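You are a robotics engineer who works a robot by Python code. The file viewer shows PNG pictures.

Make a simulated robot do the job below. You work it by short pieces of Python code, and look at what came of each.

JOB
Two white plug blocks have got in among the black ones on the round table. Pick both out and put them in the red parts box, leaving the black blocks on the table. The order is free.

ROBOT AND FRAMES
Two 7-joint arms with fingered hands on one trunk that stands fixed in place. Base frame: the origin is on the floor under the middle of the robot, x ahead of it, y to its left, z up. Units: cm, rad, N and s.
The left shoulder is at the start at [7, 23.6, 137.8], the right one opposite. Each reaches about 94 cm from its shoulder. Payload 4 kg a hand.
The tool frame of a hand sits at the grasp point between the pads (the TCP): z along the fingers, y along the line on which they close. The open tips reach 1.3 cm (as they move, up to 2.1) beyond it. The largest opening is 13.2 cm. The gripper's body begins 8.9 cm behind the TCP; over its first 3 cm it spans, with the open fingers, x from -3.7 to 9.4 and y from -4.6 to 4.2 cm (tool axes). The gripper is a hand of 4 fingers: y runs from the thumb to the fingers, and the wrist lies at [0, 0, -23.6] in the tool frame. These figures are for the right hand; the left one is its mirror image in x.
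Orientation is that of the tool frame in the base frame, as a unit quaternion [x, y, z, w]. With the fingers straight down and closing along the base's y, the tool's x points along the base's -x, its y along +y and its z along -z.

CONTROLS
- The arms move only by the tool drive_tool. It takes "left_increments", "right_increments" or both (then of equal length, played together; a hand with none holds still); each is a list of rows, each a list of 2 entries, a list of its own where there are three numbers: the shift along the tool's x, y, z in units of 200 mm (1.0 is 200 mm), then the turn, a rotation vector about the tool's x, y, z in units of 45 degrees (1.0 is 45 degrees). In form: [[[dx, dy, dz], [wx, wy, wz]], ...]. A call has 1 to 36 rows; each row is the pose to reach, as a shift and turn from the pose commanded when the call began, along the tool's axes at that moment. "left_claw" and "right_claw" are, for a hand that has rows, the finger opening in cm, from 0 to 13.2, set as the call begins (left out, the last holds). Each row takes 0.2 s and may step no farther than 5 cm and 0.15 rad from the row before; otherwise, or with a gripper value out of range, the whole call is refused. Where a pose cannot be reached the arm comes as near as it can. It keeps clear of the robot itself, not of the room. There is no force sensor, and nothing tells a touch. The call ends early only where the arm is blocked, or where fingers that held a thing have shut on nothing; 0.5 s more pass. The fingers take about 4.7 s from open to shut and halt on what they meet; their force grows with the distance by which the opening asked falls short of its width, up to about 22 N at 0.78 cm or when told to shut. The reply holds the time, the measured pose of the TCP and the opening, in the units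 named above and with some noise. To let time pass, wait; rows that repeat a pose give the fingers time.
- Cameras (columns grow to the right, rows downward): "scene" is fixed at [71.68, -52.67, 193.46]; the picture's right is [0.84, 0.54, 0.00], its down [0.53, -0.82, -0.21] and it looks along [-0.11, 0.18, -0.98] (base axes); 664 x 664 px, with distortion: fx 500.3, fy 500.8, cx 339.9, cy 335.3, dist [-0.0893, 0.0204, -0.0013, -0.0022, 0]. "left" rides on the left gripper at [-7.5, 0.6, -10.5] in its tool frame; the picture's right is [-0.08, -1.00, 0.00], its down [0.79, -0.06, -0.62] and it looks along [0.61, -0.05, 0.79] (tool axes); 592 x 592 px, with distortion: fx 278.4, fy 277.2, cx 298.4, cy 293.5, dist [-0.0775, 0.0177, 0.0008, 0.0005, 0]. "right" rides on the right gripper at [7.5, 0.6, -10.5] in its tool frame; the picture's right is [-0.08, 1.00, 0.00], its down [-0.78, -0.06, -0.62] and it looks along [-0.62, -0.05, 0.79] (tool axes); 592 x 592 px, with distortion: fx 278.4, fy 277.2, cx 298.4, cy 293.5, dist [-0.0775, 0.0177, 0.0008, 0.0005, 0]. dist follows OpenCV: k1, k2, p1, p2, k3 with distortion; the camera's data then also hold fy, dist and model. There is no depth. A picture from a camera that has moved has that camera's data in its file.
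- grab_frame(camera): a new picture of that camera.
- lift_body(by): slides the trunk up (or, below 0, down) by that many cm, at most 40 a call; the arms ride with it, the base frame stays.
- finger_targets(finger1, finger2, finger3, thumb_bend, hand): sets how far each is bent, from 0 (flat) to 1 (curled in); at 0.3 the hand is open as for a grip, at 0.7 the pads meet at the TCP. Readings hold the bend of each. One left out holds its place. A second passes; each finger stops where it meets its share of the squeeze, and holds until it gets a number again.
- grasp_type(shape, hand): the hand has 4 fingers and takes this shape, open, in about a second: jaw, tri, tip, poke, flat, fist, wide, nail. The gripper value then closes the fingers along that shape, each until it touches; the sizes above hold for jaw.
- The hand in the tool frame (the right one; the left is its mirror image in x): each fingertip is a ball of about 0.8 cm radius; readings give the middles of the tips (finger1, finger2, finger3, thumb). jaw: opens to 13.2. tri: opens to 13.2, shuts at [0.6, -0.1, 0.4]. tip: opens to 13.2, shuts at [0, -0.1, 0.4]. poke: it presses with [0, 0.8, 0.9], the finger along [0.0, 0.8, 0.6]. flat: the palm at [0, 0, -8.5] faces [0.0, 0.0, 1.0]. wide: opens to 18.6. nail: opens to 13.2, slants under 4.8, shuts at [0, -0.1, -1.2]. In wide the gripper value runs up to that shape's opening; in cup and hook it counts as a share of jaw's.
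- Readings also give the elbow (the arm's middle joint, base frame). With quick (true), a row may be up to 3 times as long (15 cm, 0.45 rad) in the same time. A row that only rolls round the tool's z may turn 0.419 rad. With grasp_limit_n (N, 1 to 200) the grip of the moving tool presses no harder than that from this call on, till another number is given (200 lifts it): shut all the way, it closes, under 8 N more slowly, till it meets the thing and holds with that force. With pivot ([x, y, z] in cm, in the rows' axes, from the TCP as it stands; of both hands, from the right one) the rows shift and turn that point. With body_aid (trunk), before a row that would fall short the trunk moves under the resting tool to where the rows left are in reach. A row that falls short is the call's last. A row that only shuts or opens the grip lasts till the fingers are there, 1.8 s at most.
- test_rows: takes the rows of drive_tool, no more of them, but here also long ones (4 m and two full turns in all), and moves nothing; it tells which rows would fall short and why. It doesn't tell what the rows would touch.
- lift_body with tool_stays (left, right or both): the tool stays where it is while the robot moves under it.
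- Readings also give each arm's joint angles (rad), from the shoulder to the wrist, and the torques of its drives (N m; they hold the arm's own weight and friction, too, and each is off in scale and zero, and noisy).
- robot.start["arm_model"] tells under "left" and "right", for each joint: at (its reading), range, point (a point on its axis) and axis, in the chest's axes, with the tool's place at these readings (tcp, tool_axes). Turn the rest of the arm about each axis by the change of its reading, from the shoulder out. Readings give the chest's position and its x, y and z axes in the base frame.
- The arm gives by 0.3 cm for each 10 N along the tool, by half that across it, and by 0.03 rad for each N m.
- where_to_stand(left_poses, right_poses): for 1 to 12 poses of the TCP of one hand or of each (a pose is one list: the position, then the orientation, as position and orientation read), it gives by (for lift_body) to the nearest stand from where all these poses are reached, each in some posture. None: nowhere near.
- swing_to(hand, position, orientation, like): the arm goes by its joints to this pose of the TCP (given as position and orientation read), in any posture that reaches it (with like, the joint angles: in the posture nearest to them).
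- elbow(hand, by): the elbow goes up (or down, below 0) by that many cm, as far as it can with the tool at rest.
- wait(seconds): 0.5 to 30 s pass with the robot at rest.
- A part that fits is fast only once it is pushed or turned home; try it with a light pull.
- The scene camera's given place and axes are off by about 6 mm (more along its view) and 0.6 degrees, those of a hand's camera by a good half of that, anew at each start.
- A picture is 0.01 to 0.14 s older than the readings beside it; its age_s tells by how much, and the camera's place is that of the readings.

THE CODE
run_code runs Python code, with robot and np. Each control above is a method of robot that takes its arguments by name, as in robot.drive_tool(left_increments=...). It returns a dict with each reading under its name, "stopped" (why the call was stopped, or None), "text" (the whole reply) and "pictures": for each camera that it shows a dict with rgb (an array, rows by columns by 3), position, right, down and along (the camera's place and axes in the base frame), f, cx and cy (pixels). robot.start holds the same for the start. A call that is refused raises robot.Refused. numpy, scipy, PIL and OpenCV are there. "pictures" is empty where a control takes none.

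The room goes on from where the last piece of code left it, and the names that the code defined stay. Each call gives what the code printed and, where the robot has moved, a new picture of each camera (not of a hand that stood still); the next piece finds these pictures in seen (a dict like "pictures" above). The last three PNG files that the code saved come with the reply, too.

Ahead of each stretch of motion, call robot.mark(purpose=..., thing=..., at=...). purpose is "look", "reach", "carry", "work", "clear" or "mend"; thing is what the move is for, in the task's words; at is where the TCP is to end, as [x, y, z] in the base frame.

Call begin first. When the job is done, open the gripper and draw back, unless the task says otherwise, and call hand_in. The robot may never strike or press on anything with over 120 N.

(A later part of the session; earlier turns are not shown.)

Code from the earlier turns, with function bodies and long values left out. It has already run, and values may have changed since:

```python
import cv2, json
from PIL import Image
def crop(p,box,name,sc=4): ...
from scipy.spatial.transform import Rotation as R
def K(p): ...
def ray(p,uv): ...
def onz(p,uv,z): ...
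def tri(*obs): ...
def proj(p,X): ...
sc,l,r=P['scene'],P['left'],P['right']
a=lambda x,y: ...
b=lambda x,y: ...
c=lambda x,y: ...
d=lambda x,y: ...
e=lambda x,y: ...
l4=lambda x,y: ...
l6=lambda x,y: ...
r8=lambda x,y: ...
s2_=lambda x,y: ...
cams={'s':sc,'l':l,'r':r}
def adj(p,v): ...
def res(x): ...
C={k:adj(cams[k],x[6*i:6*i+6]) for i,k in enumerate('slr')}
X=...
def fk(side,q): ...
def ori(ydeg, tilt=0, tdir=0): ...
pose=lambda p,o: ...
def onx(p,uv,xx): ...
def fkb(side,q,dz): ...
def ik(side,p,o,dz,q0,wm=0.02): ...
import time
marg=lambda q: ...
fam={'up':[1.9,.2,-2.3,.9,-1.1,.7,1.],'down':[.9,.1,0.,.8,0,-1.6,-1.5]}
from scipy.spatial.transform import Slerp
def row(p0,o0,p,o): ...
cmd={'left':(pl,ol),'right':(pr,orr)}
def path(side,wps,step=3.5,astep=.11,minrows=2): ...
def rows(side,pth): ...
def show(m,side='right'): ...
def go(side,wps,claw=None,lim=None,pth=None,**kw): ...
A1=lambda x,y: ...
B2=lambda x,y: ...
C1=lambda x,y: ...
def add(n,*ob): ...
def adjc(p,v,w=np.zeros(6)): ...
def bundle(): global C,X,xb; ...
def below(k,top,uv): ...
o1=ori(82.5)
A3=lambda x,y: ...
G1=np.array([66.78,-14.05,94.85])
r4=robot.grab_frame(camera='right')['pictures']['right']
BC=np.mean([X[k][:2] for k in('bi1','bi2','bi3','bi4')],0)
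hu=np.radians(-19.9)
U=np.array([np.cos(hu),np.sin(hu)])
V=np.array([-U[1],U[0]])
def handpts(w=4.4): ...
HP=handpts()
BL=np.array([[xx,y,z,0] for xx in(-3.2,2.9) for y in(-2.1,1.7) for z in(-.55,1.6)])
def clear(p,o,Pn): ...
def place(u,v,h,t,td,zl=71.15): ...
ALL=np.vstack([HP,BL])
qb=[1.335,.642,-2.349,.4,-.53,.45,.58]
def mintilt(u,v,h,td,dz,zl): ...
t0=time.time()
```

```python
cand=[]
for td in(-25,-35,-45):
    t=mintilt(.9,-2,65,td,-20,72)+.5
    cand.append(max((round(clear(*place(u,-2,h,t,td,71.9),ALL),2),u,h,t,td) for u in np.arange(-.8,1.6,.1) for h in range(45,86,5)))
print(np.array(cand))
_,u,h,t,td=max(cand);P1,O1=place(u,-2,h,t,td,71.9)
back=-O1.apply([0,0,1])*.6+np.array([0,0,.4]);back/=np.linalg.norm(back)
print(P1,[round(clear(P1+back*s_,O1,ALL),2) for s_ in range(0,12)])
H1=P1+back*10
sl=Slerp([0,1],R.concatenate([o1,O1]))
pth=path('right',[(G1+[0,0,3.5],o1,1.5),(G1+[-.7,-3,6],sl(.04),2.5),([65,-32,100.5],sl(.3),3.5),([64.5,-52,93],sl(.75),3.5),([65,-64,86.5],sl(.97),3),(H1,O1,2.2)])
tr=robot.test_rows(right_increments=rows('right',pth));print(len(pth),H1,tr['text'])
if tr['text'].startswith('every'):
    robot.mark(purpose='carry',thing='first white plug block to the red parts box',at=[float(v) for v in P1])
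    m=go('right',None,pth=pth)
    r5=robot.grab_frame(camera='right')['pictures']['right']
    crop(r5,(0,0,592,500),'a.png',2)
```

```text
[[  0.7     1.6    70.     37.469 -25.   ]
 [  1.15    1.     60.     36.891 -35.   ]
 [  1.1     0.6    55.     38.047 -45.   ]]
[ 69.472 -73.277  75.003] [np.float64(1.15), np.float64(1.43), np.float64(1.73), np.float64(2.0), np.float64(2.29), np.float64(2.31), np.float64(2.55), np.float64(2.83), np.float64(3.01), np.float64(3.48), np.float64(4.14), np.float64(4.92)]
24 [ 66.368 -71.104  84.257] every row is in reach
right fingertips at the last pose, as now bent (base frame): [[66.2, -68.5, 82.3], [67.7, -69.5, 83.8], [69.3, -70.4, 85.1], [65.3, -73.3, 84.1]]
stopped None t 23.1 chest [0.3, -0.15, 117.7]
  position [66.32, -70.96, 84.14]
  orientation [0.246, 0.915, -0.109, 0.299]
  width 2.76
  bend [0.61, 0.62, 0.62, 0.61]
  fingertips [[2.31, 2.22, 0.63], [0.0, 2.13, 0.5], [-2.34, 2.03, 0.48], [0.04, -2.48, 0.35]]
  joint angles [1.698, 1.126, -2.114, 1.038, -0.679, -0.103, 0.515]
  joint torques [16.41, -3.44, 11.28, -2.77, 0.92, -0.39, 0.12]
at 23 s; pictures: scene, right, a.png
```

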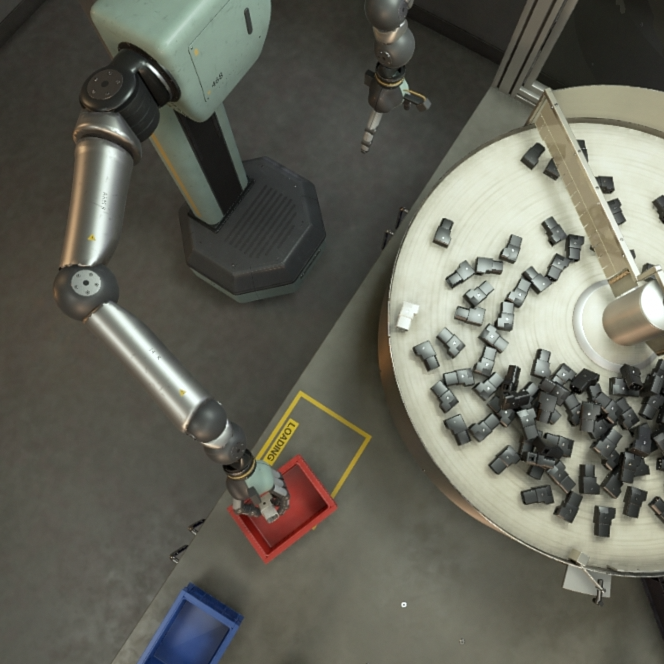

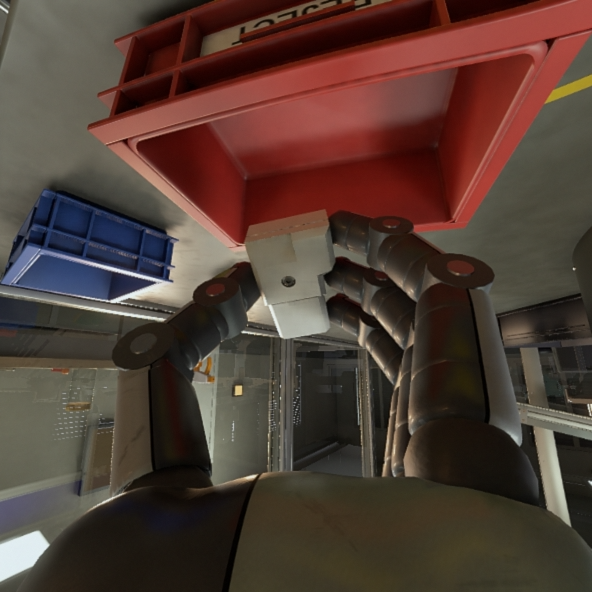

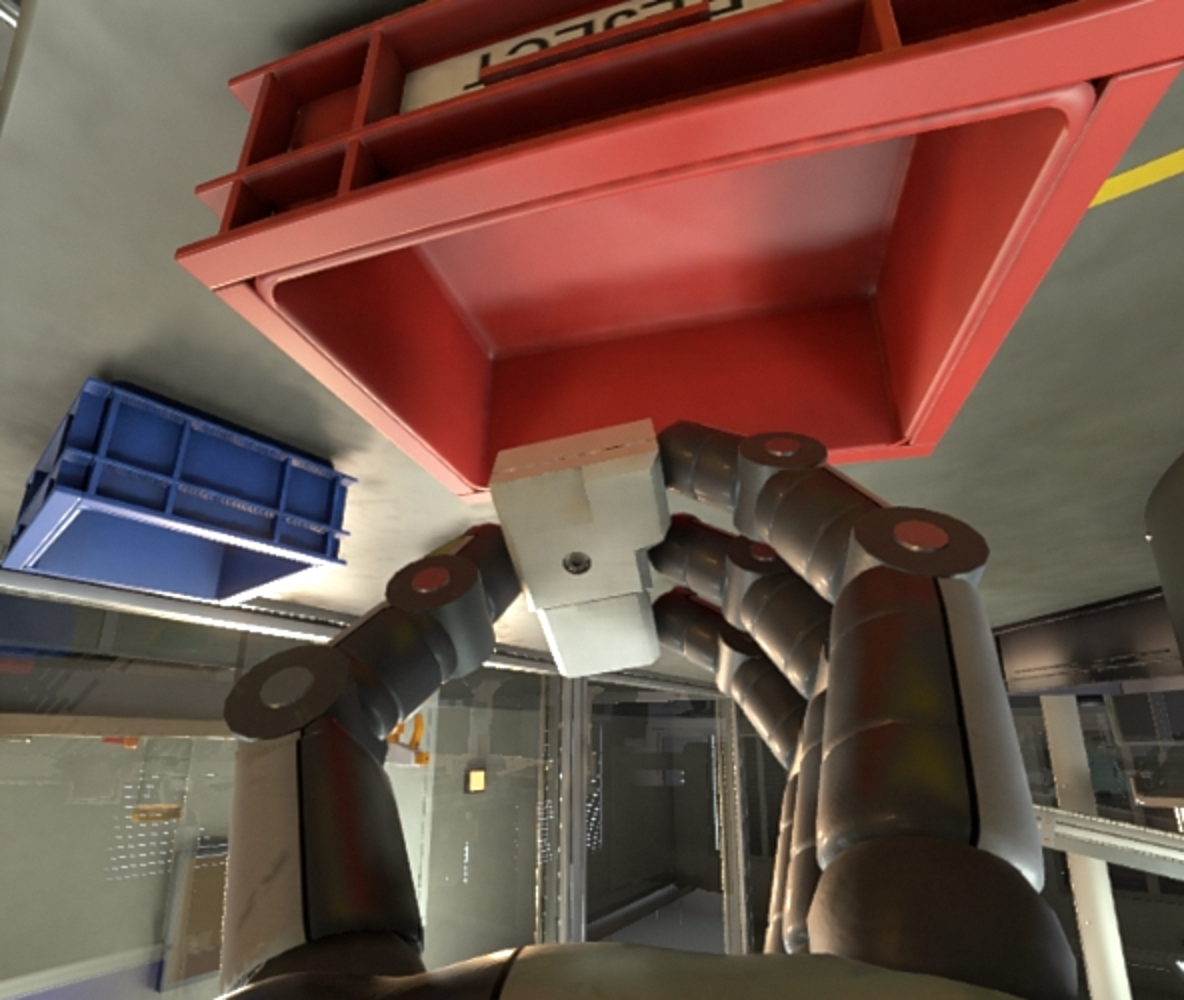

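```python
A5=lambda x,y:(x/2-.5,y/2-.5)
c5=adjc(r5,xb[12:18])
for n in('bi1','bi2','bi3','bi4','b2','b4','bf3'):print(n,(proj(c5,X[n])[0]+.5)*2)
cams['r5']=r5
add('b4',('r5',A5(175,259)));add('b2',('r5',A5(930,456)));add('bf3',('r5',A5(492,358)));add('bi2',('r5',A5(906,442)));add('bi1',('r5',A5(1090,88)));add('bi4',('r5',A5(262,282)))
bundle()
print(onz(C['r5'],A5(874,295),X['bf3'][2]))
print(BC,np.mean([X[k][:2] for k in('bi1','bi2','bi3','bi4')],0))
```

```text
bi1 [1064.764   96.782]
bi2 [902.239 441.503]
bi3 [479.511 486.581]
bi4 [266.273 281.469]
b2 [939.14  455.918]
b4 [173.661 252.332]
bf3 [492.334 357.83 ]
45.20712685848089 [[ 0.378 -0.08  -0.545  0.002  0.006  0.004]
 [ 0.009 -0.017  0.309  0.002 -0.002 -0.   ]
 [-0.036  0.    -0.026 -0.    -0.     0.004]] [110.173   0.698  94.603  50.312  93.082] 4.537530721830251
bdot [67.948 -4.05  95.239]
wdot [ 66.177 -14.329  95.246]
w1a [ 69.915 -13.491  95.05 ]
w1b [ 69.664 -16.034  94.92 ]
w1c [ 63.914 -15.401  94.958]
w2a [ 67.946 -20.53   94.978]
y1 [ 57.101 -46.181  69.86 ]
y2 [ 78.015 -46.268  70.076]
y3 [ 57.035 -72.214  69.931]
b1 [ 65.53  -58.936  77.307]
b2 [ 79.527 -64.198  77.534]
bi1 [ 66.382 -60.639  77.395]
bi2 [ 77.66  -64.902  77.62 ]
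bi3 [ 71.793 -81.026  77.534]
bi4 [ 60.487 -76.997  77.283]
w2dot [ 69.721 -22.267  95.255]
w2n1 [ 69.638 -26.081  94.872]
w2n2 [ 71.801 -25.542  95.008]
w2abot [ 67.947 -20.561  93.56 ]
k1 [75.617 -7.438 95.238]
k2 [ 76.37  -27.097  95.309]
k3 [ 81.125 -22.767  95.342]
k4 [ 80.51  -11.205  95.167]
b4 [ 58.817 -77.75   77.425]
bf3 [ 71.704 -80.698  70.94 ]
[ 77.436 -65.042  70.94 ]
[ 69.212 -71.056] [ 69.08  -70.891]
at 23 s; pictures: none, as the robot has not moved
```

```python
BC=np.array([69.1,-70.95])
P1,O1=place(u,-2,h,t,td,71.6);print(P1,clear(P1,O1,ALL))
pth=path('right',[(P1,O1)],step=1.6)
tr=robot.test_rows(right_increments=rows('right',pth));print(tr['text'])
if tr['text'].startswith('every'):
    robot.mark(purpose='carry',thing='first white plug block into the red parts box',at=[float(v) for v in P1])
    m=go('right',None,pth=pth)
    if not m['stopped'] and np.linalg.norm(np.array(m['right_position'])-P1)<.6:
        robot.mark(purpose='clear',thing='first white plug block',at=[float(v) for v in P1+back*10])
        m=go('right',None,claw=4.5,pth=[cmd['right']])
```

```text
[ 69.36  -73.171  74.703] 0.9582347452031101
every row is in reach
right fingertips at the last pose, as now bent (base frame): [[69.2, -70.6, 72.7], [70.7, -71.5, 74.2], [72.2, -72.5, 75.6], [68.3, -75.3, 74.6]]
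stopped None t 25.8 chest [0.33, -0.14, 117.7]
  position [69.49, -73.03, 74.54]
  orientation [0.245, 0.916, -0.107, 0.298]
  width 2.76
  bend [0.61, 0.62, 0.63, 0.61]
  fingertips [[2.31, 2.22, 0.63], [0.0, 2.13, 0.5], [-2.34, 2.03, 0.48], [0.04, -2.48, 0.35]]
  joint angles [1.323, 0.826, -2.077, 0.464, -0.466, 0.171, 0.548]
  joint torques [18.96, 6.0, 4.92, -6.04, 0.89, -0.35, 0.04]
stopped None t 27.2 chest [0.33, -0.14, 117.7]
  position [69.46, -73.08, 74.54]
  orientation [0.246, 0.916, -0.107, 0.298]
  width 4.49
  bend [0.57, 0.56, 0.56, 0.56]
  fingertips [[2.34, 2.99, 0.48], [-0.03, 3.0, 0.43], [-2.27, 3.05, 0.53], [-0.02, -3.27, 0.46]]
  joint angles [1.323, 0.826, -2.077, 0.464, -0.466, 0.171, 0.548]
  joint torques [18.84, 5.43, 4.88, -5.94, 0.92, -0.33, 0.09]
at 27 s; pictures: scene, right
```

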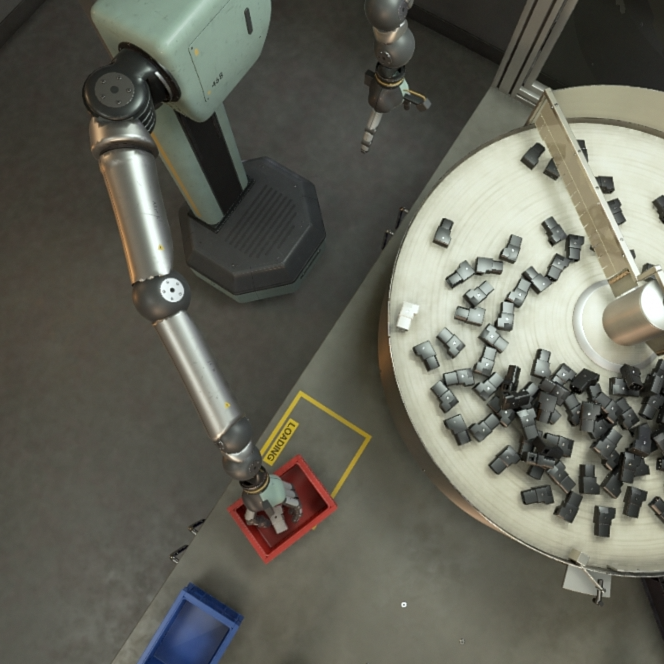

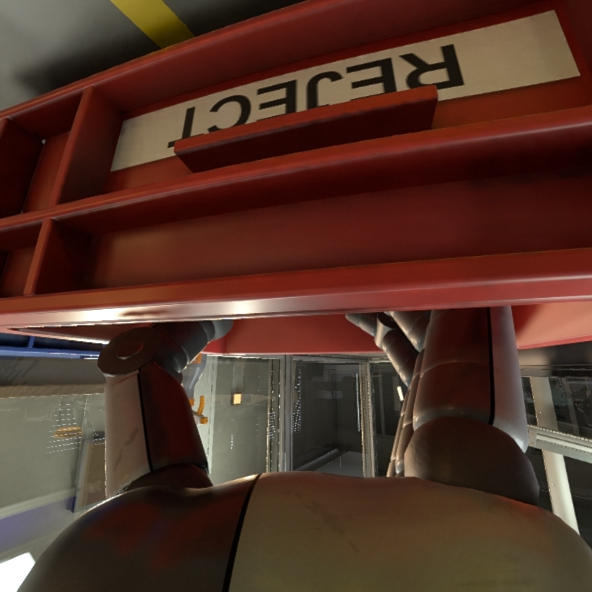

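```python
s6=seen['scene'];crop(s6,(220,450,345,575),'a.png',8)
for hh in(104.5,14.5):
    for z in(94.85,101):
        q,er=ik('right',np.array([70.4,-23,z]),ori(hh),-20,fam['up']);print(hh,z,q,er,marg(q).min())
```

```text
104.5 94.85 [ 1.918  0.133 -2.414  0.741 -1.269  0.809  0.33 ] 0.0017133750411899604 0.151330514730172
104.5 101 [ 1.992  0.05  -2.566  0.64  -1.336  1.013  0.238] 0.01206131610882627 4.440892098500626e-16
14.5 94.85 [ 1.918  0.133 -2.414  0.741 -1.27   0.809  1.901] 0.0017151528926130303 0.15139174793176258
14.5 101 [ 1.991  0.049 -2.566  0.637 -1.337  1.014  1.807] 0.01255807066728162 4.440892098500626e-16
at 27 s; pictures: a.png
```

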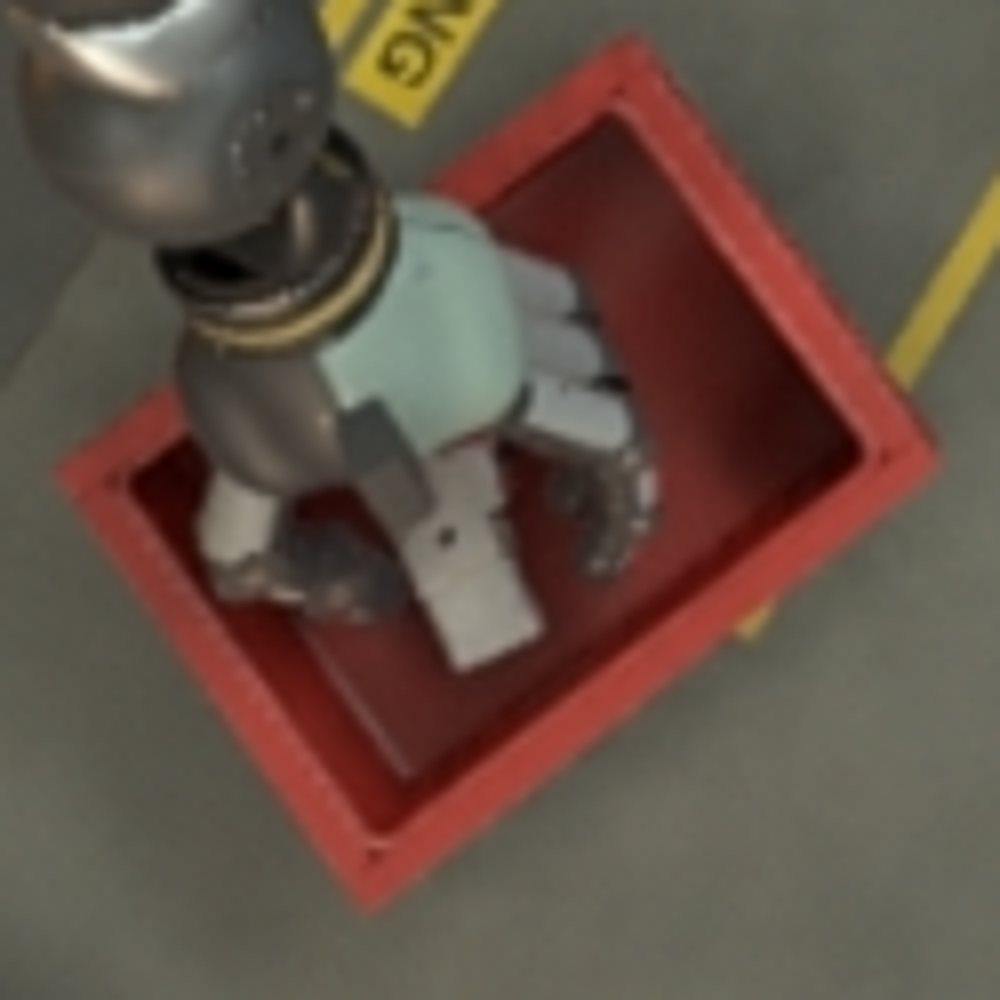

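```python
A6=lambda x,y:(220+x/8-.5,450+y/8-.5)
uvb=lambda W:np.array([(W[:2]-BC)@U,(W[:2]-BC)@V])
for uv in(A6(462,675),A6(546,630),A6(492,440),A6(505,508),A6(447,537)):print(uvb(onz(C['s'],uv,72.9)))
print(uvb(onz(C['s'],A6(370,918),77.5)),uvb(onz(C['s'],b(330,921),77.5)))
BL=np.array([[xx,y,z,0] for xx in(-1.8,1.8) for y in(-3.1,2.9) for z in(-.55,1.6)]);HP2=handpts(7.0);ALL=np.vstack([HP2,BL])
def clear1(p,o):
    W=o.apply(ALL[:,:3])+p;u_=(W[:,:2]-BC)@U;v_=(W[:,:2]-BC)@V
    dd=np.sqrt(np.maximum(abs(u_-1.1)-3,0)**2+np.maximum(abs(v_+3.3)-1.8,0)**2+np.maximum(W[:,2]-73,0)**2)
    return (dd-ALL[:,3]).min()
for zl in(71.8,72.4,73):
    cand=[]
    for td in(5,-5,-15,-25):
        t=mintilt(.7,2,70,td,-20,zl)+.5
        cand.append(max((round(min(clear(*place(u,v,h,t,td,zl),ALL),clear1(*place(u,v,h,t,td,zl))+.3),2),u,v,h,t,td) for u in np.arange(0,2.1,.25) for v in np.arange(.5,3.6,.5) for h in range(50,101,10)))
    print(zl,np.array(cand))
```

```text
[ 4.189 -5.008]
[ 4.654 -2.325]
[-0.596 -0.372]
[ 1.179 -1.219]
[ 0.811 -3.046]
[  7.576 -10.019] [ 7.448 -9.993]
71.8 [[ -0.13    2.      3.     70.     52.5     5.   ]
 [  0.2     2.      2.     80.     38.625  -5.   ]
 [  0.3     2.      1.5    80.     34.578 -15.   ]
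 [  0.3     2.      1.     80.     32.844 -25.   ]]
72.4 [[  0.11    0.5     2.5    70.     52.5     5.   ]
 [  0.59    2.      1.5    70.     37.469  -5.   ]
 [  0.4     1.5     1.     50.     34.    -15.   ]
 [  0.53    2.      1.     80.     32.266 -25.   ]]
73 [[  0.73    0.5     2.     60.     49.609   5.   ]
 [  0.79    1.5     1.     50.     36.891  -5.   ]
 [  0.62    1.25    1.     50.     33.422 -15.   ]
 [  1.12    2.      0.5    80.     31.688 -25.   ]]
at 27 s; pictures: none, as the robot has not moved
```

```python
o2=ori(104.5);G2=np.array([70.37,-22.9,94.85]);H2=G2+[-.3,0,3.6]
E1=P1+back*8
robot.mark(purpose='clear',thing='red parts box',at=[float(v) for v in E1])
m=go('right',[(E1,O1)],step=2.5)
sl=Slerp([0,1],R.concatenate([O1,o2]))
pth=path('right',[([65,-65,88],sl(.05),3.5),([64.5,-50,96],sl(.35),3.8),([65.5,-35,101],sl(.75),3.8),([68.3,-25.5,100.5],sl(.97),3),(H2,o2,1.8)])
tr=robot.test_rows(right_increments=rows('right',pth));print(len(pth),tr['text'])
if tr['text'].startswith('every') and not m['stopped']:
    robot.mark(purpose='reach',thing='second white plug block',at=[float(v) for v in G2])
    m=go('right',None,claw=7.5,pth=pth)
    r7=robot.grab_frame(camera='right')['pictures']['right']
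    crop(r7,(150,140,470,400),'a.png',4)
```

```text
stopped None t 29.4 chest [0.57, -0.28, 117.81]
  position [66.88, -71.48, 81.84]
  orientation [0.245, 0.916, -0.107, 0.298]
  width 4.49
  bend [0.57, 0.56, 0.56, 0.56]
  fingertips [[2.34, 2.99, 0.48], [-0.03, 3.0, 0.43], [-2.27, 3.05, 0.53], [-0.02, -3.27, 0.46]]
  joint angles [1.623, 1.082, -2.117, 0.96, -0.62, -0.061, 0.524]
  joint torques [17.03, -1.73, 10.47, -3.13, 0.85, -0.35, 0.1]
18 every row is in reach
right fingertips at the last pose, as now bent (base frame): [[67.1, -20.6, 97.9], [69.3, -20.0, 97.9], [71.5, -19.4, 97.9], [70.9, -26.0, 98.0]]
stopped None t 33.5 chest [0.49, 0.05, 117.72]
  position [70.29, -22.61, 98.49]
  orientation [-0.128, 0.992, -0.001, 0.001]
  width 7.41
  bend [0.48, 0.48, 0.48, 0.48]
  fingertips [[2.2, 4.5, 0.52], [0.04, 4.49, 0.5], [-2.22, 4.52, 0.5], [-0.01, -4.67, 0.37]]
  joint angles [1.998, 0.126, -2.447, 0.773, -1.299, 0.864, 0.325]
  joint torques [23.67, -0.27, 4.48, -8.39, 0.09, -0.05, 0.06]
at 33 s; pictures: scene, right, a.png
```

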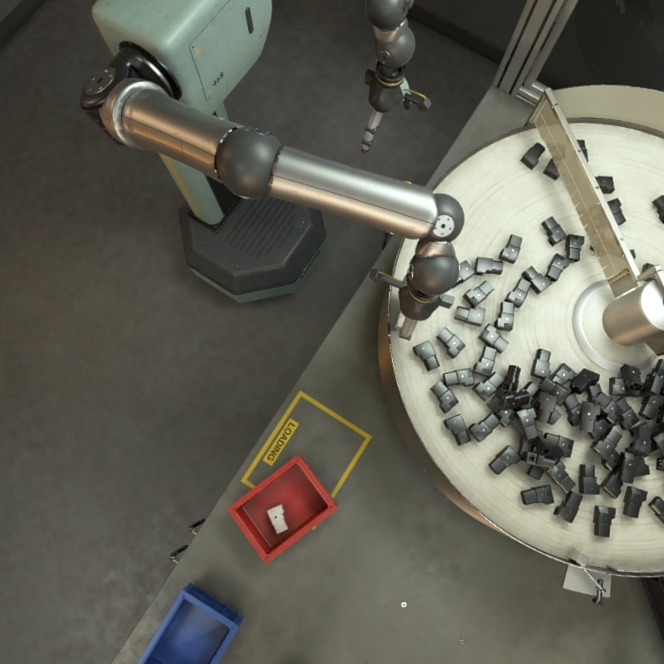

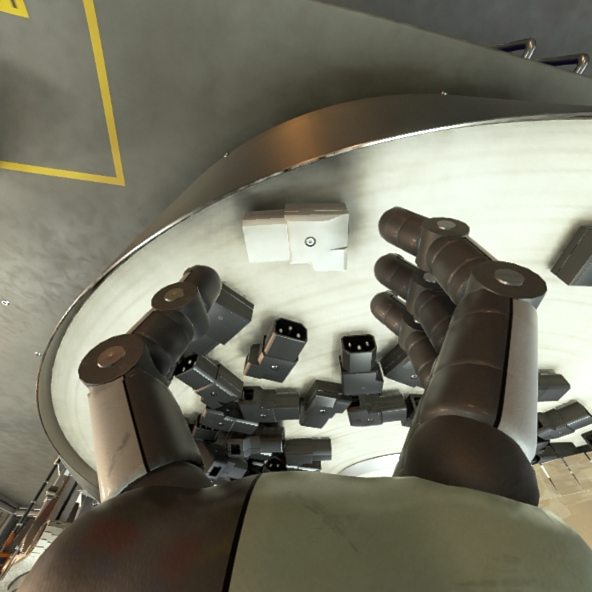

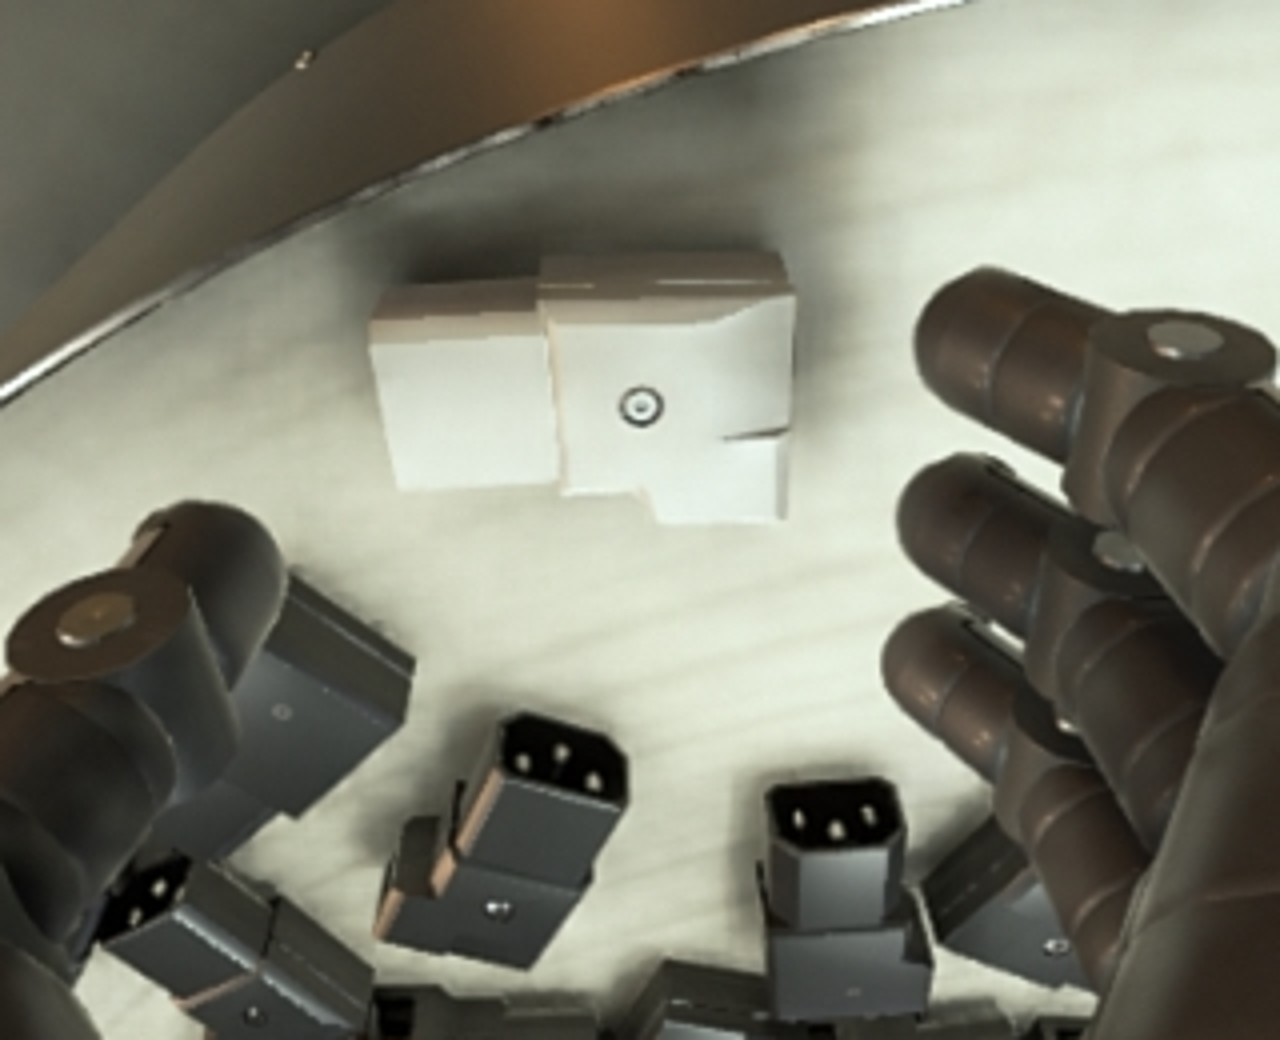

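```python
s7=seen['scene'];c7=adjc(r7,xb[12:18])
pm,om=np.array(m['right_position']),R.from_quat(m['right_orientation'])
print('cam in tool',om.inv().apply(r7['position']-pm),om.inv().apply(seen['right']['position']-pm),'cmd',cmd['right'][0])
for n,uv,z in(('dot',A3(641,406),95.25),('w2a',A3(796,294),94.95),('n1',A3(370,322),94.8),('n1top',A3(370,346),95.1),('n2top',A3(397,490),95.1),('lug',A3(786,518),95.0),('blk',A3(290,568),93.4),('blk',A3(416,660),93.4)):
    W=onz(c7,uv,z);print(n,W,o2.inv().apply(W-G2))
crop(s7,(220,450,345,575),'a.png',8)
```

```text
cam in tool [  7.407   0.519 -10.644] [  7.407   0.519 -10.644] cmd [ 70.07 -22.9   98.45]
dot [ 69.914 -22.156  95.25 ] [ 0.256  0.834 -0.4  ]
w2a [ 68.065 -20.418  94.95 ] [ 1.61  2.98 -0.1 ]
n1 [ 69.514 -25.992  94.8  ] [ 1.603 -2.78   0.05 ]
n1top [ 69.726 -25.931  95.1  ] [ 1.383 -2.773 -0.25 ]
n2top [ 71.963 -25.409  95.1  ] [-0.914 -2.828 -0.25 ]
lug [ 71.502 -19.59   95.   ] [-1.924  2.921 -0.15 ]
blk [ 74.976 -27.326  93.4  ] [-3.351 -5.438  1.45 ]
blk [ 76.707 -24.984  93.4  ] [-5.614 -3.605  1.45 ]
at 33 s; pictures: a.png
```

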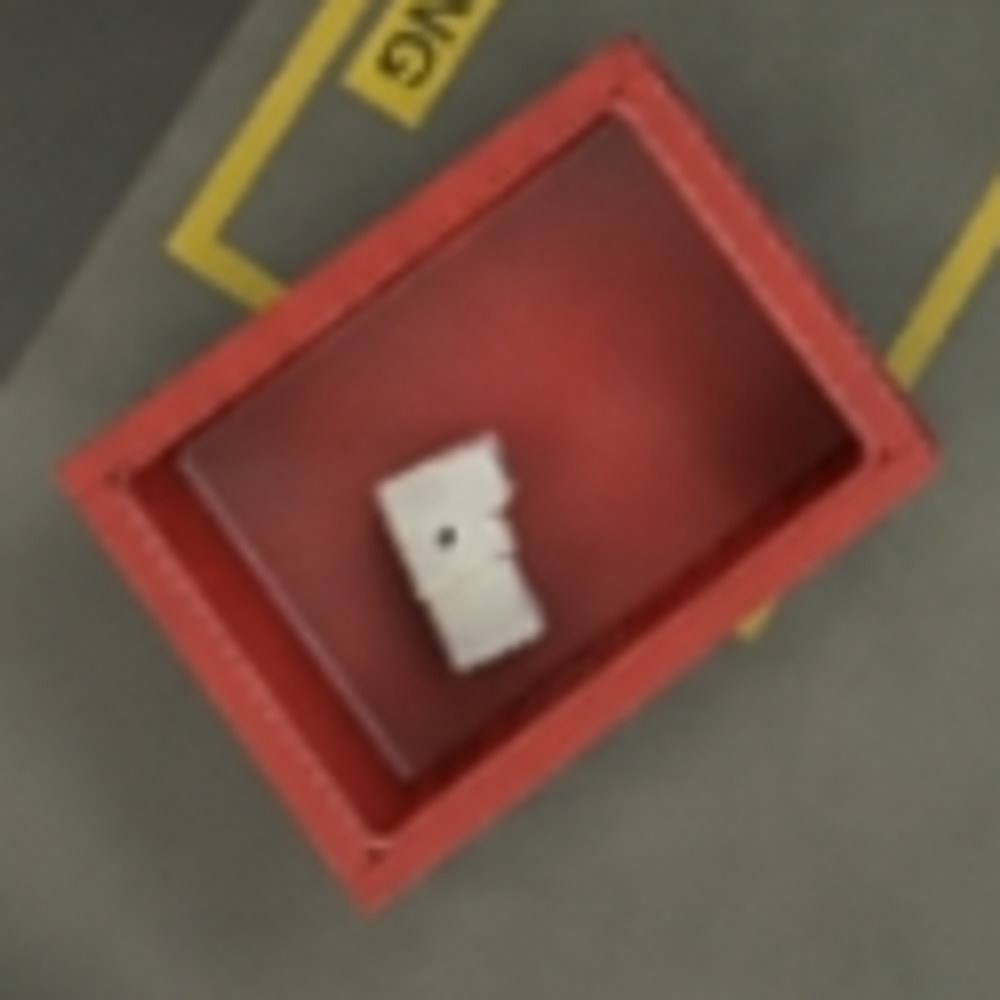

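```python
G2=np.array([70.36,-22.97,94.8])
robot.mark(purpose='reach',thing='second white plug block',at=[float(v) for v in G2])
m=go('right',[(G2,o2)],step=1.3)
if not m['stopped'] and np.linalg.norm(np.array(m['right_position'])-G2)<.6:
    m=go('right',None,claw=0,lim=12,pth=[cmd['right']])
r8_=robot.grab_frame(camera='right')['pictures']['right']
crop(r8_,(150,140,470,400),'a.png',4)
```

```text
stopped None t 35.4 chest [0.5, 0.03, 117.72]
  position [70.36, -22.86, 94.78]
  orientation [-0.128, 0.992, -0.001, 0.001]
  width 7.41
  bend [0.48, 0.48, 0.48, 0.48]
  fingertips [[2.2, 4.5, 0.52], [0.04, 4.49, 0.5], [-2.22, 4.52, 0.5], [-0.01, -4.67, 0.37]]
  joint angles [1.943, 0.162, -2.393, 0.806, -1.258, 0.775, 0.361]
  joint torques [23.32, 0.08, 5.93, -7.2, 0.05, -0.05, 0.08]
stopped None t 38.9 chest [0.51, 0.04, 117.72]
  position [70.36, -22.86, 94.76]
  orientation [-0.128, 0.992, -0.001, 0.001]
  width 4.24
  bend [0.54, 0.54, 0.73, 0.54]
  fingertips [[2.32, 3.39, 0.51], [0.01, 3.46, 0.54], [-2.26, 0.08, 0.29], [0.02, -3.5, 0.33]]
  joint angles [1.943, 0.162, -2.393, 0.805, -1.258, 0.775, 0.361]
  joint torques [24.1, 0.14, 5.77, -7.49, -0.07, -0.03, 0.08]
at 39 s; pictures: scene, right, a.png
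```

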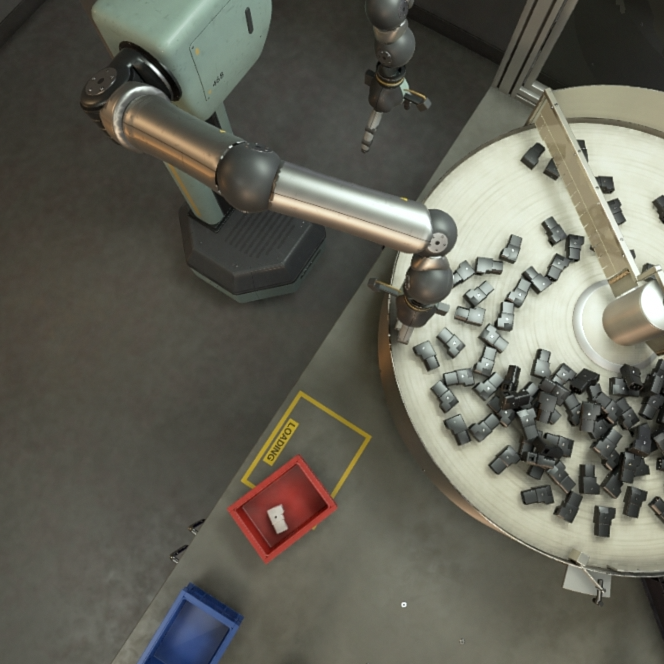

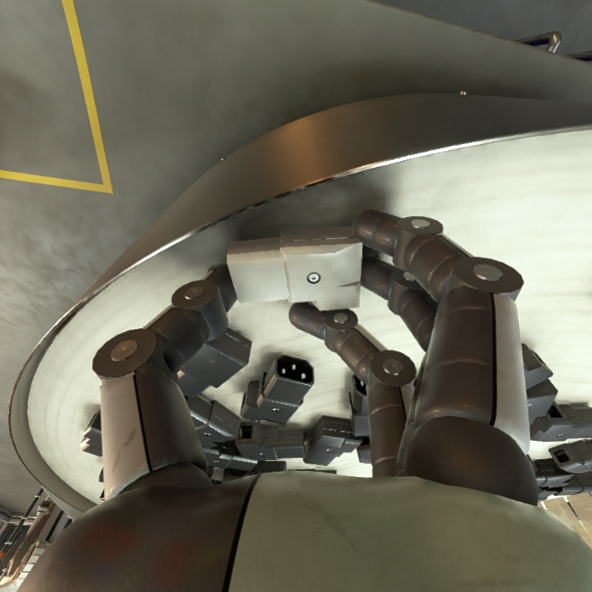

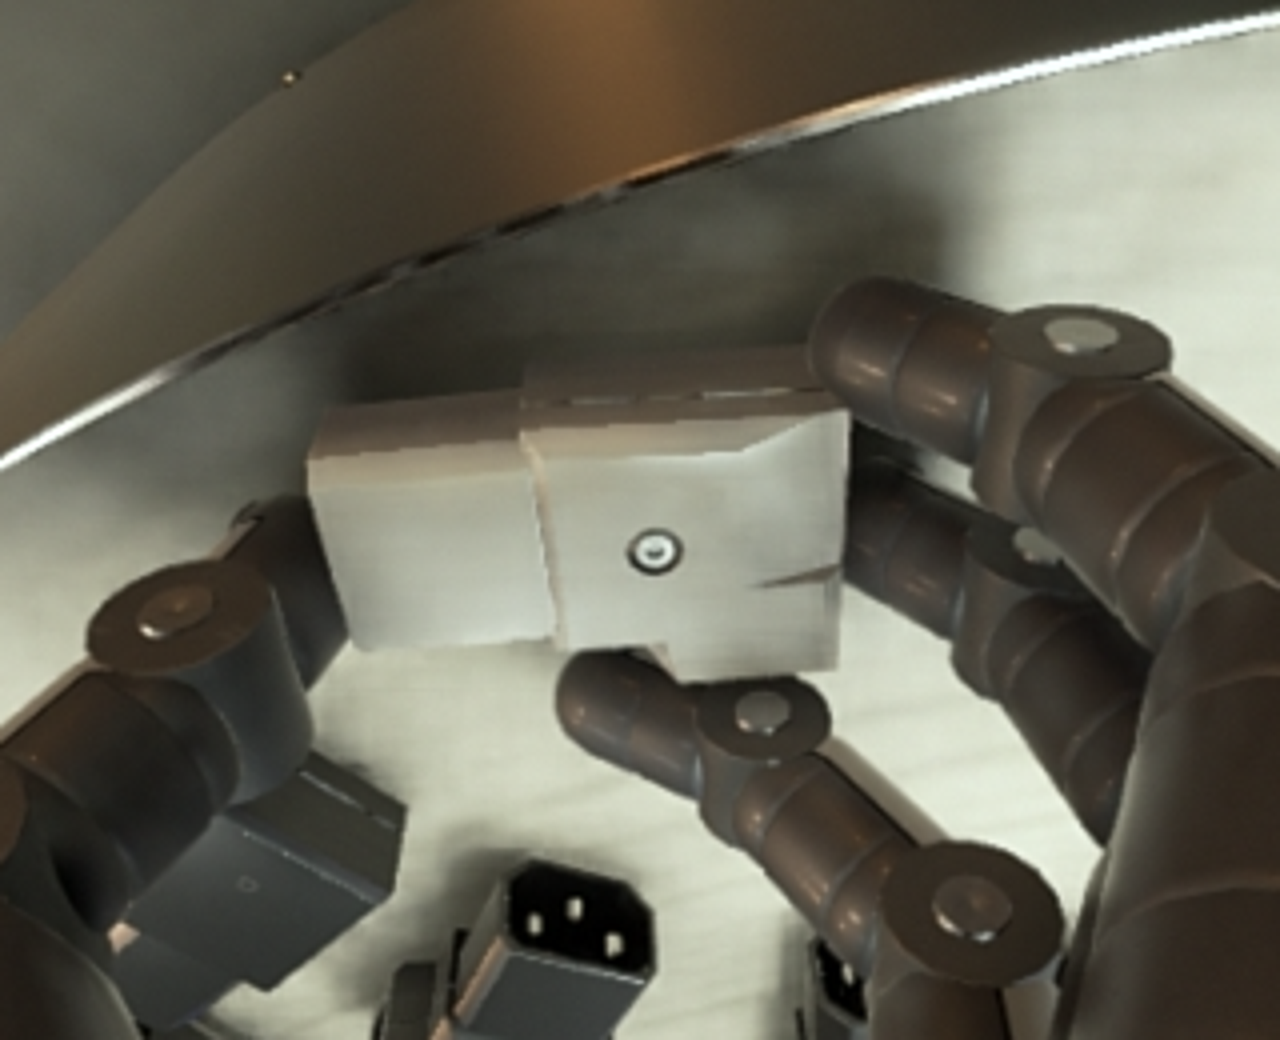

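```python
poly=np.array([uvb(onz(C['s'],A6(*q_),72.9)) for q_ in((375,487),(494,430),(515,490),(508,545),(546,630),(462,675))],np.float32)
HP2=handpts(6.5);BL=np.array([[xx,y,z,0] for xx,y in((-1.6,2.9),(1.95,2.9),(1.75,-2.9),(-.85,-2.9)) for z in(-.45,1.6)]);ALL=np.vstack([HP2,BL])
near=ALL[ALL[:,2]>-3]
def clear1(p,o):
    W=o.apply(near[:,:3])+p
    return min(np.hypot(max(0,-cv2.pointPolygonTest(poly,tuple(map(float,uvb(w))),True)),max(w[2]-73,0))-r_ for w,r_ in zip(W,near[:,3]))
opts={}
for zl in(71.8,72.2,72.6):
    cand=[]
    for td in(-5,-12,-20):
        t=mintilt(1.7,1.7,75,td,-20,zl)+.5
        cand.append(max((round(min(clear(*place(u,v,h,t,td,zl),ALL),clear1(*place(u,v,h,t,td,zl))+.3),2),u,v,h,t,td) for u in np.arange(1,2.9,.3) for v in np.arange(1.2,2.5,.3) for h in range(60,91,5)))
    print(zl,np.array(cand));opts[zl]=max(cand)
_,u,v,h,t,td=opts[72.2];P2,O2=place(u,v,h,t,td,72.2)
robot.mark(purpose='carry',thing='second white plug block to the red parts box',at=[float(v_) for v_ in P2])
m=go('right',[(G2+[0,0,3.5],o2)],step=1.5)
```

```text
71.8 [[  0.      2.8     2.4    80.     45.562  -5.   ]
 [  0.3     2.5     1.8    80.     39.781 -12.   ]
 [  0.52    2.5     1.5    75.     36.891 -20.   ]]
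72.2 [[  0.27    1.      2.1    65.     44.406  -5.   ]
 [  0.61    2.2     1.8    75.     39.203 -12.   ]
 [  0.64    2.8     1.2    90.     36.312 -20.   ]]
72.6 [[  0.68    2.5     1.8    70.     43.25   -5.   ]
 [  0.75    2.2     1.8    75.     38.625 -12.   ]
 [  0.81    2.8     1.2    85.     35.734 -20.   ]]
stopped None t 40.3 chest [0.52, 0.04, 117.72]
  position [70.46, -22.68, 98.23]
  orientation [-0.128, 0.992, -0.001, 0.001]
  width 4.21
  bend [0.55, 0.54, 0.73, 0.54]
  fingertips [[2.32, 3.39, 0.51], [0.0, 3.37, 0.59], [-2.26, 0.08, 0.29], [0.02, -3.5, 0.33]]
  joint angles [1.99, 0.126, -2.443, 0.761, -1.302, 0.859, 0.314]
  joint torques [24.13, -0.15, 5.17, -7.77, -0.06, -0.1, 0.1]
at 40 s; pictures: scene, right
```

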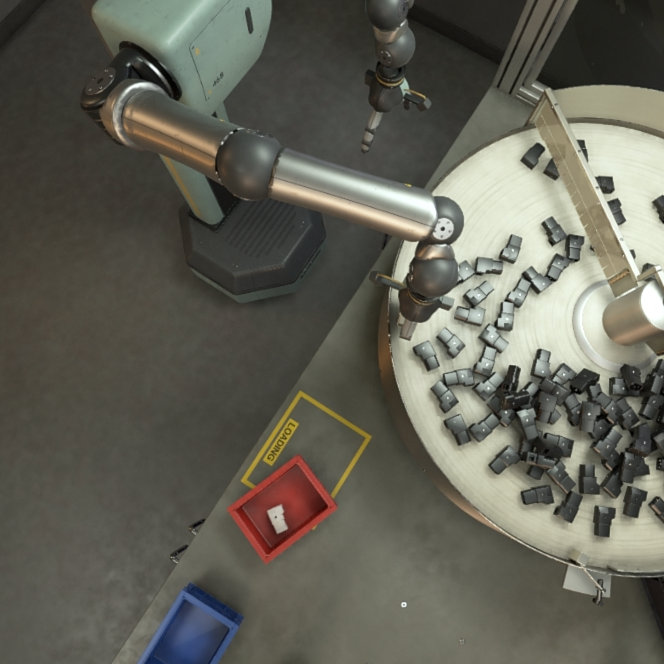

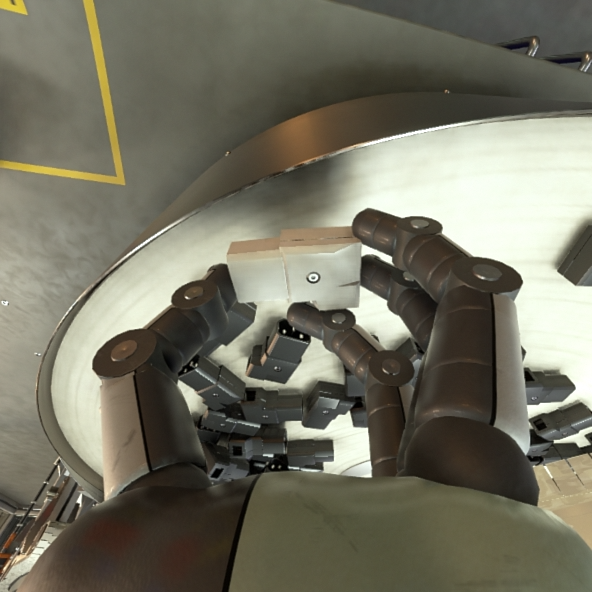

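```python
P2,O2=place(2.1,1.6,75,39,-12,72.35)
back2=-O2.apply([0,0,1])*.6+np.array([0,0,.4]);back2/=np.linalg.norm(back2)
cl=[round(float(clear(P2+back2*s_,O2,ALL)),2) for s_ in range(0,12)];print(P2,back2,cl,clear1(P2,O2))
sl=Slerp([0,1],R.concatenate([o2,O2]))
pth=path('right',[([68.5,-26,100],sl(.05),2.5),([66,-36,100],sl(.3),3.5),([65,-52,93],sl(.75),3.5),([66.5,-65,86.5],sl(.97),3),(P2+back2*8.5,O2,2.2),(P2,O2,1.6)])
print(min(clear(p_,o_,ALL) for p_,o_ in pth))
tr=robot.test_rows(right_increments=rows('right',pth));print(len(pth),tr['text'])
if tr['text'].startswith('every') and min(cl)>.5:
    robot.mark(purpose='carry',thing='second white plug block into the red parts box',at=[float(v_) for v_ in P2])
    m=go('right',None,pth=pth)
    crop(robot.grab_frame(camera='scene')['pictures']['scene'],(220,450,345,575),'a.png',6)
    if not m['stopped'] and np.linalg.norm(np.array(m['right_position'])-P2)<.6:
        robot.mark(purpose='clear',thing='second white plug block',at=[float(v_) for v_ in P2+back2*10])
        m=go('right',None,claw=6.6,pth=[cmd['right']])
        crop(robot.grab_frame(camera='scene')['pictures']['scene'],(220,450,345,575),'b.png',6)
```

```text
[ 71.619 -70.16   74.789] [-0.391  0.083  0.917] [0.77, 1.02, 1.22, 1.38, 1.59, 2.08, 2.61, 3.01, 3.4, 3.85, 4.45, 5.16] 0.346627734858501
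0.7728027180101869
24 every row is in reach
right fingertips at the last pose, as now bent (base frame): [[71.0, -66.4, 73.1], [72.8, -66.9, 74.4], [73.5, -70.6, 76.0], [70.9, -73.6, 74.4]]
stopped None t 45.6 chest [0.39, -0.1, 117.67]
  position [71.47, -70.32, 74.65]
  orientation [0.122, 0.935, -0.025, 0.332]
  width 4.21
  bend [0.55, 0.54, 0.73, 0.54]
  fingertips [[2.27, 3.35, 0.49], [0.0, 3.37, 0.59], [-2.26, 0.08, 0.29], [0.02, -3.5, 0.33]]
  joint angles [1.25, 0.812, -2.068, 0.34, -0.258, 0.463, 0.412]
  joint torques [16.11, 7.0, 3.07, -5.95, 0.56, -0.17, 0.19]
stopped None t 48.0 chest [0.42, -0.14, 117.66]
  position [71.37, -70.07, 74.85]
  orientation [0.122, 0.935, -0.025, 0.332]
  width 6.65
  bend [0.5, 0.5, 0.5, 0.5]
  fingertips [[2.34, 4.17, 0.53], [0.01, 4.08, 0.48], [-2.25, 3.97, 0.52], [0.07, -4.39, 0.38]]
  joint angles [1.272, 0.843, -2.059, 0.412, -0.274, 0.422, 0.396]
  joint torques [17.64, 6.12, 4.88, -6.45, 1.05, -0.22, 0.09]
at 48 s; pictures: scene, right, a.png, b.png
```

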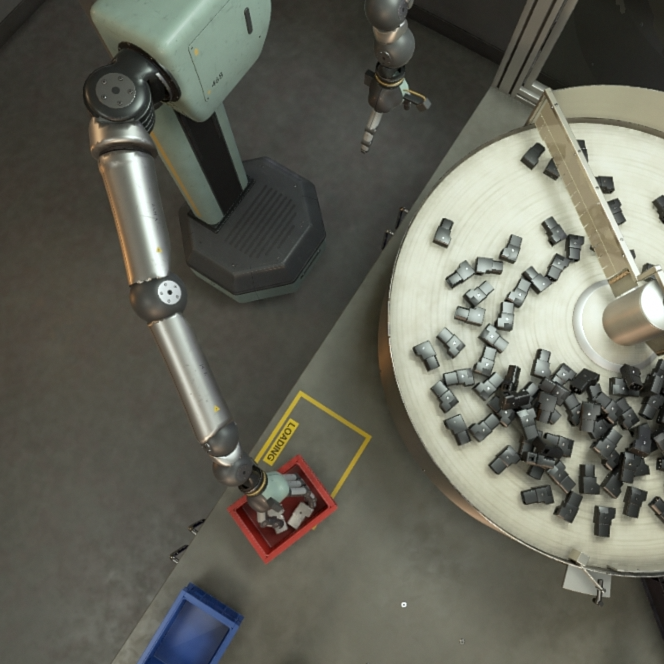

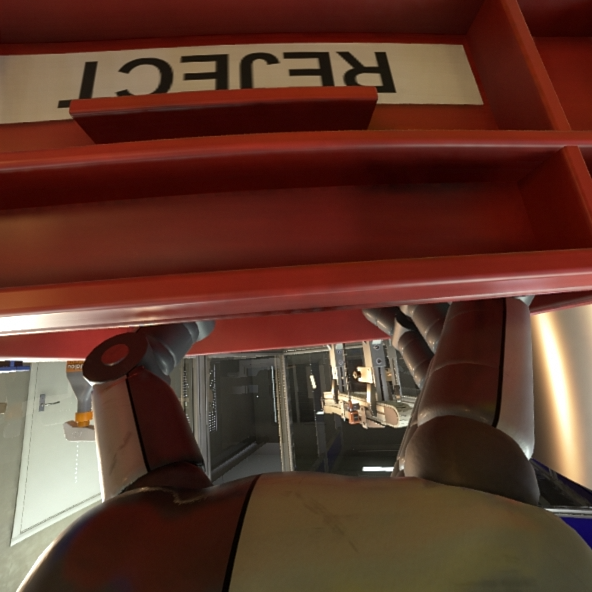

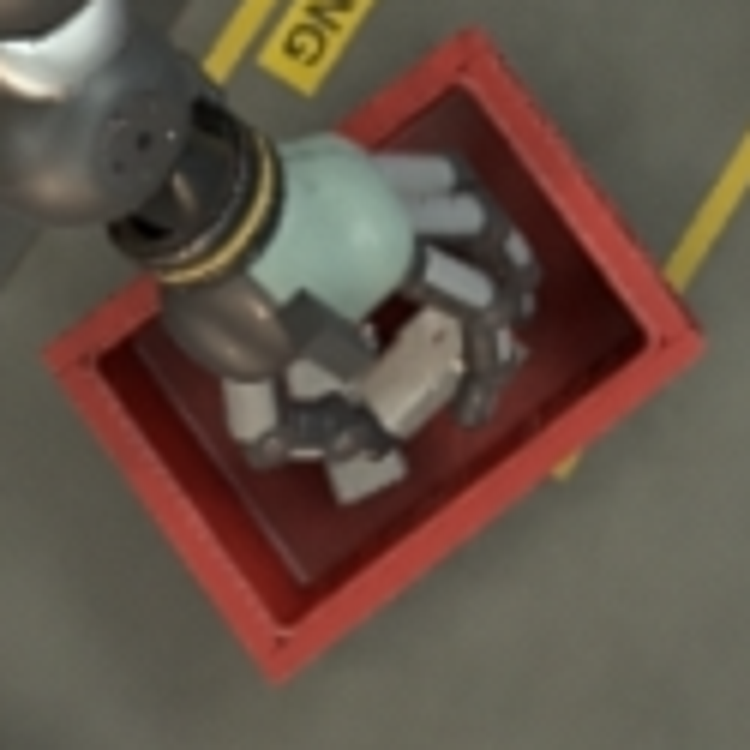

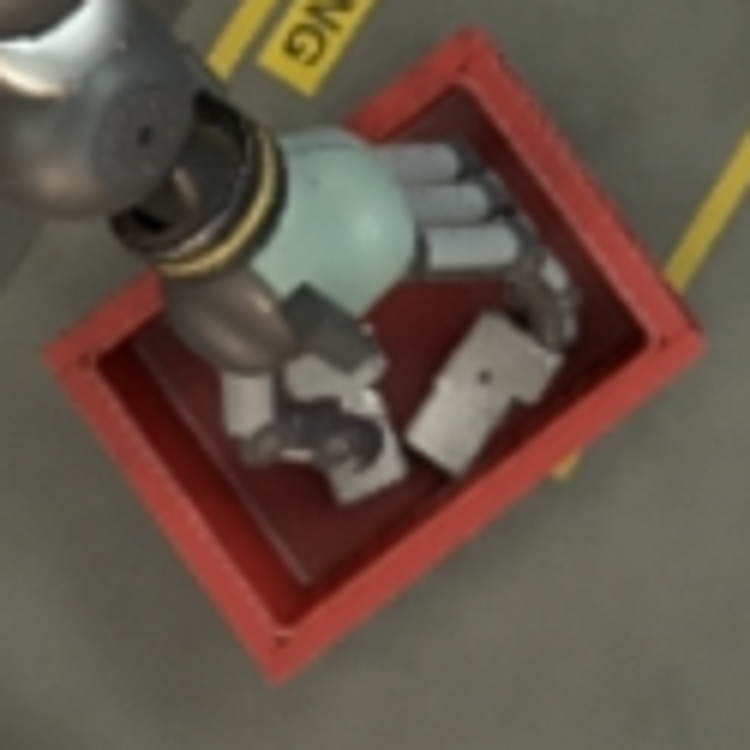

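```python
E2=np.array([56,-62,96.])
robot.mark(purpose='clear',thing='red parts box',at=[float(v_) for v_ in E2])
m=go('right',[(P2+back2*8,O2)],step=2.5)
pth=path('right',[([65,-68,88],O2),(E2,O2)],step=2.3)
tr=robot.test_rows(right_increments=rows('right',pth));print(tr['text'])
if not m['stopped'] and tr['text'].startswith('every'): m=go('right',None,claw=13.2,pth=pth)
sf=robot.grab_frame(camera='scene')['pictures']['scene']
crop(sf,(220,450,345,575),'a.png',6)
Image.fromarray(np.clip(np.abs(sf['rgb'].astype(int)-sc['rgb'])*3,0,255).astype(np.uint8)).save('b.png')
```

```text
stopped None t 49.9 chest [0.43, -0.15, 117.66]
  position [68.48, -69.41, 82.0]
  orientation [0.123, 0.935, -0.025, 0.331]
  width 6.65
  bend [0.5, 0.5, 0.5, 0.5]
  fingertips [[2.34, 4.17, 0.53], [0.01, 4.08, 0.48], [-2.25, 3.97, 0.52], [0.07, -4.39, 0.38]]
  joint angles [1.564, 1.127, -2.053, 0.913, -0.473, 0.19, 0.278]
  joint torques [15.01, -0.46, 10.26, -3.75, 1.15, -0.12, 0.07]
every row is in reach
right fingertips at the last pose, as now bent (base frame): [[55.6, -57.6, 94.3], [57.3, -58.1, 95.7], [59.0, -58.7, 97.2], [55.2, -66.2, 95.6]]
stopped None t 52.4 chest [0.35, -0.25, 117.92]
  position [55.92, -62.07, 95.95]
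  orientation [0.123, 0.935, -0.025, 0.333]
  width 13.19
  bend [0.3, 0.29, 0.3, 0.26]
  fingertips [[2.26, 7.35, 0.61], [-0.01, 7.51, 0.42], [-2.26, 7.43, 0.61], [0.07, -7.57, 0.44]]
  joint angles [2.011, 1.628, -1.887, 1.703, -1.031, -0.187, 0.274]
  joint torques [7.48, -11.3, 14.44, 0.19, 1.08, -0.05, 0.13]
at 52 s; pictures: scene, right, a.png, b.png
```

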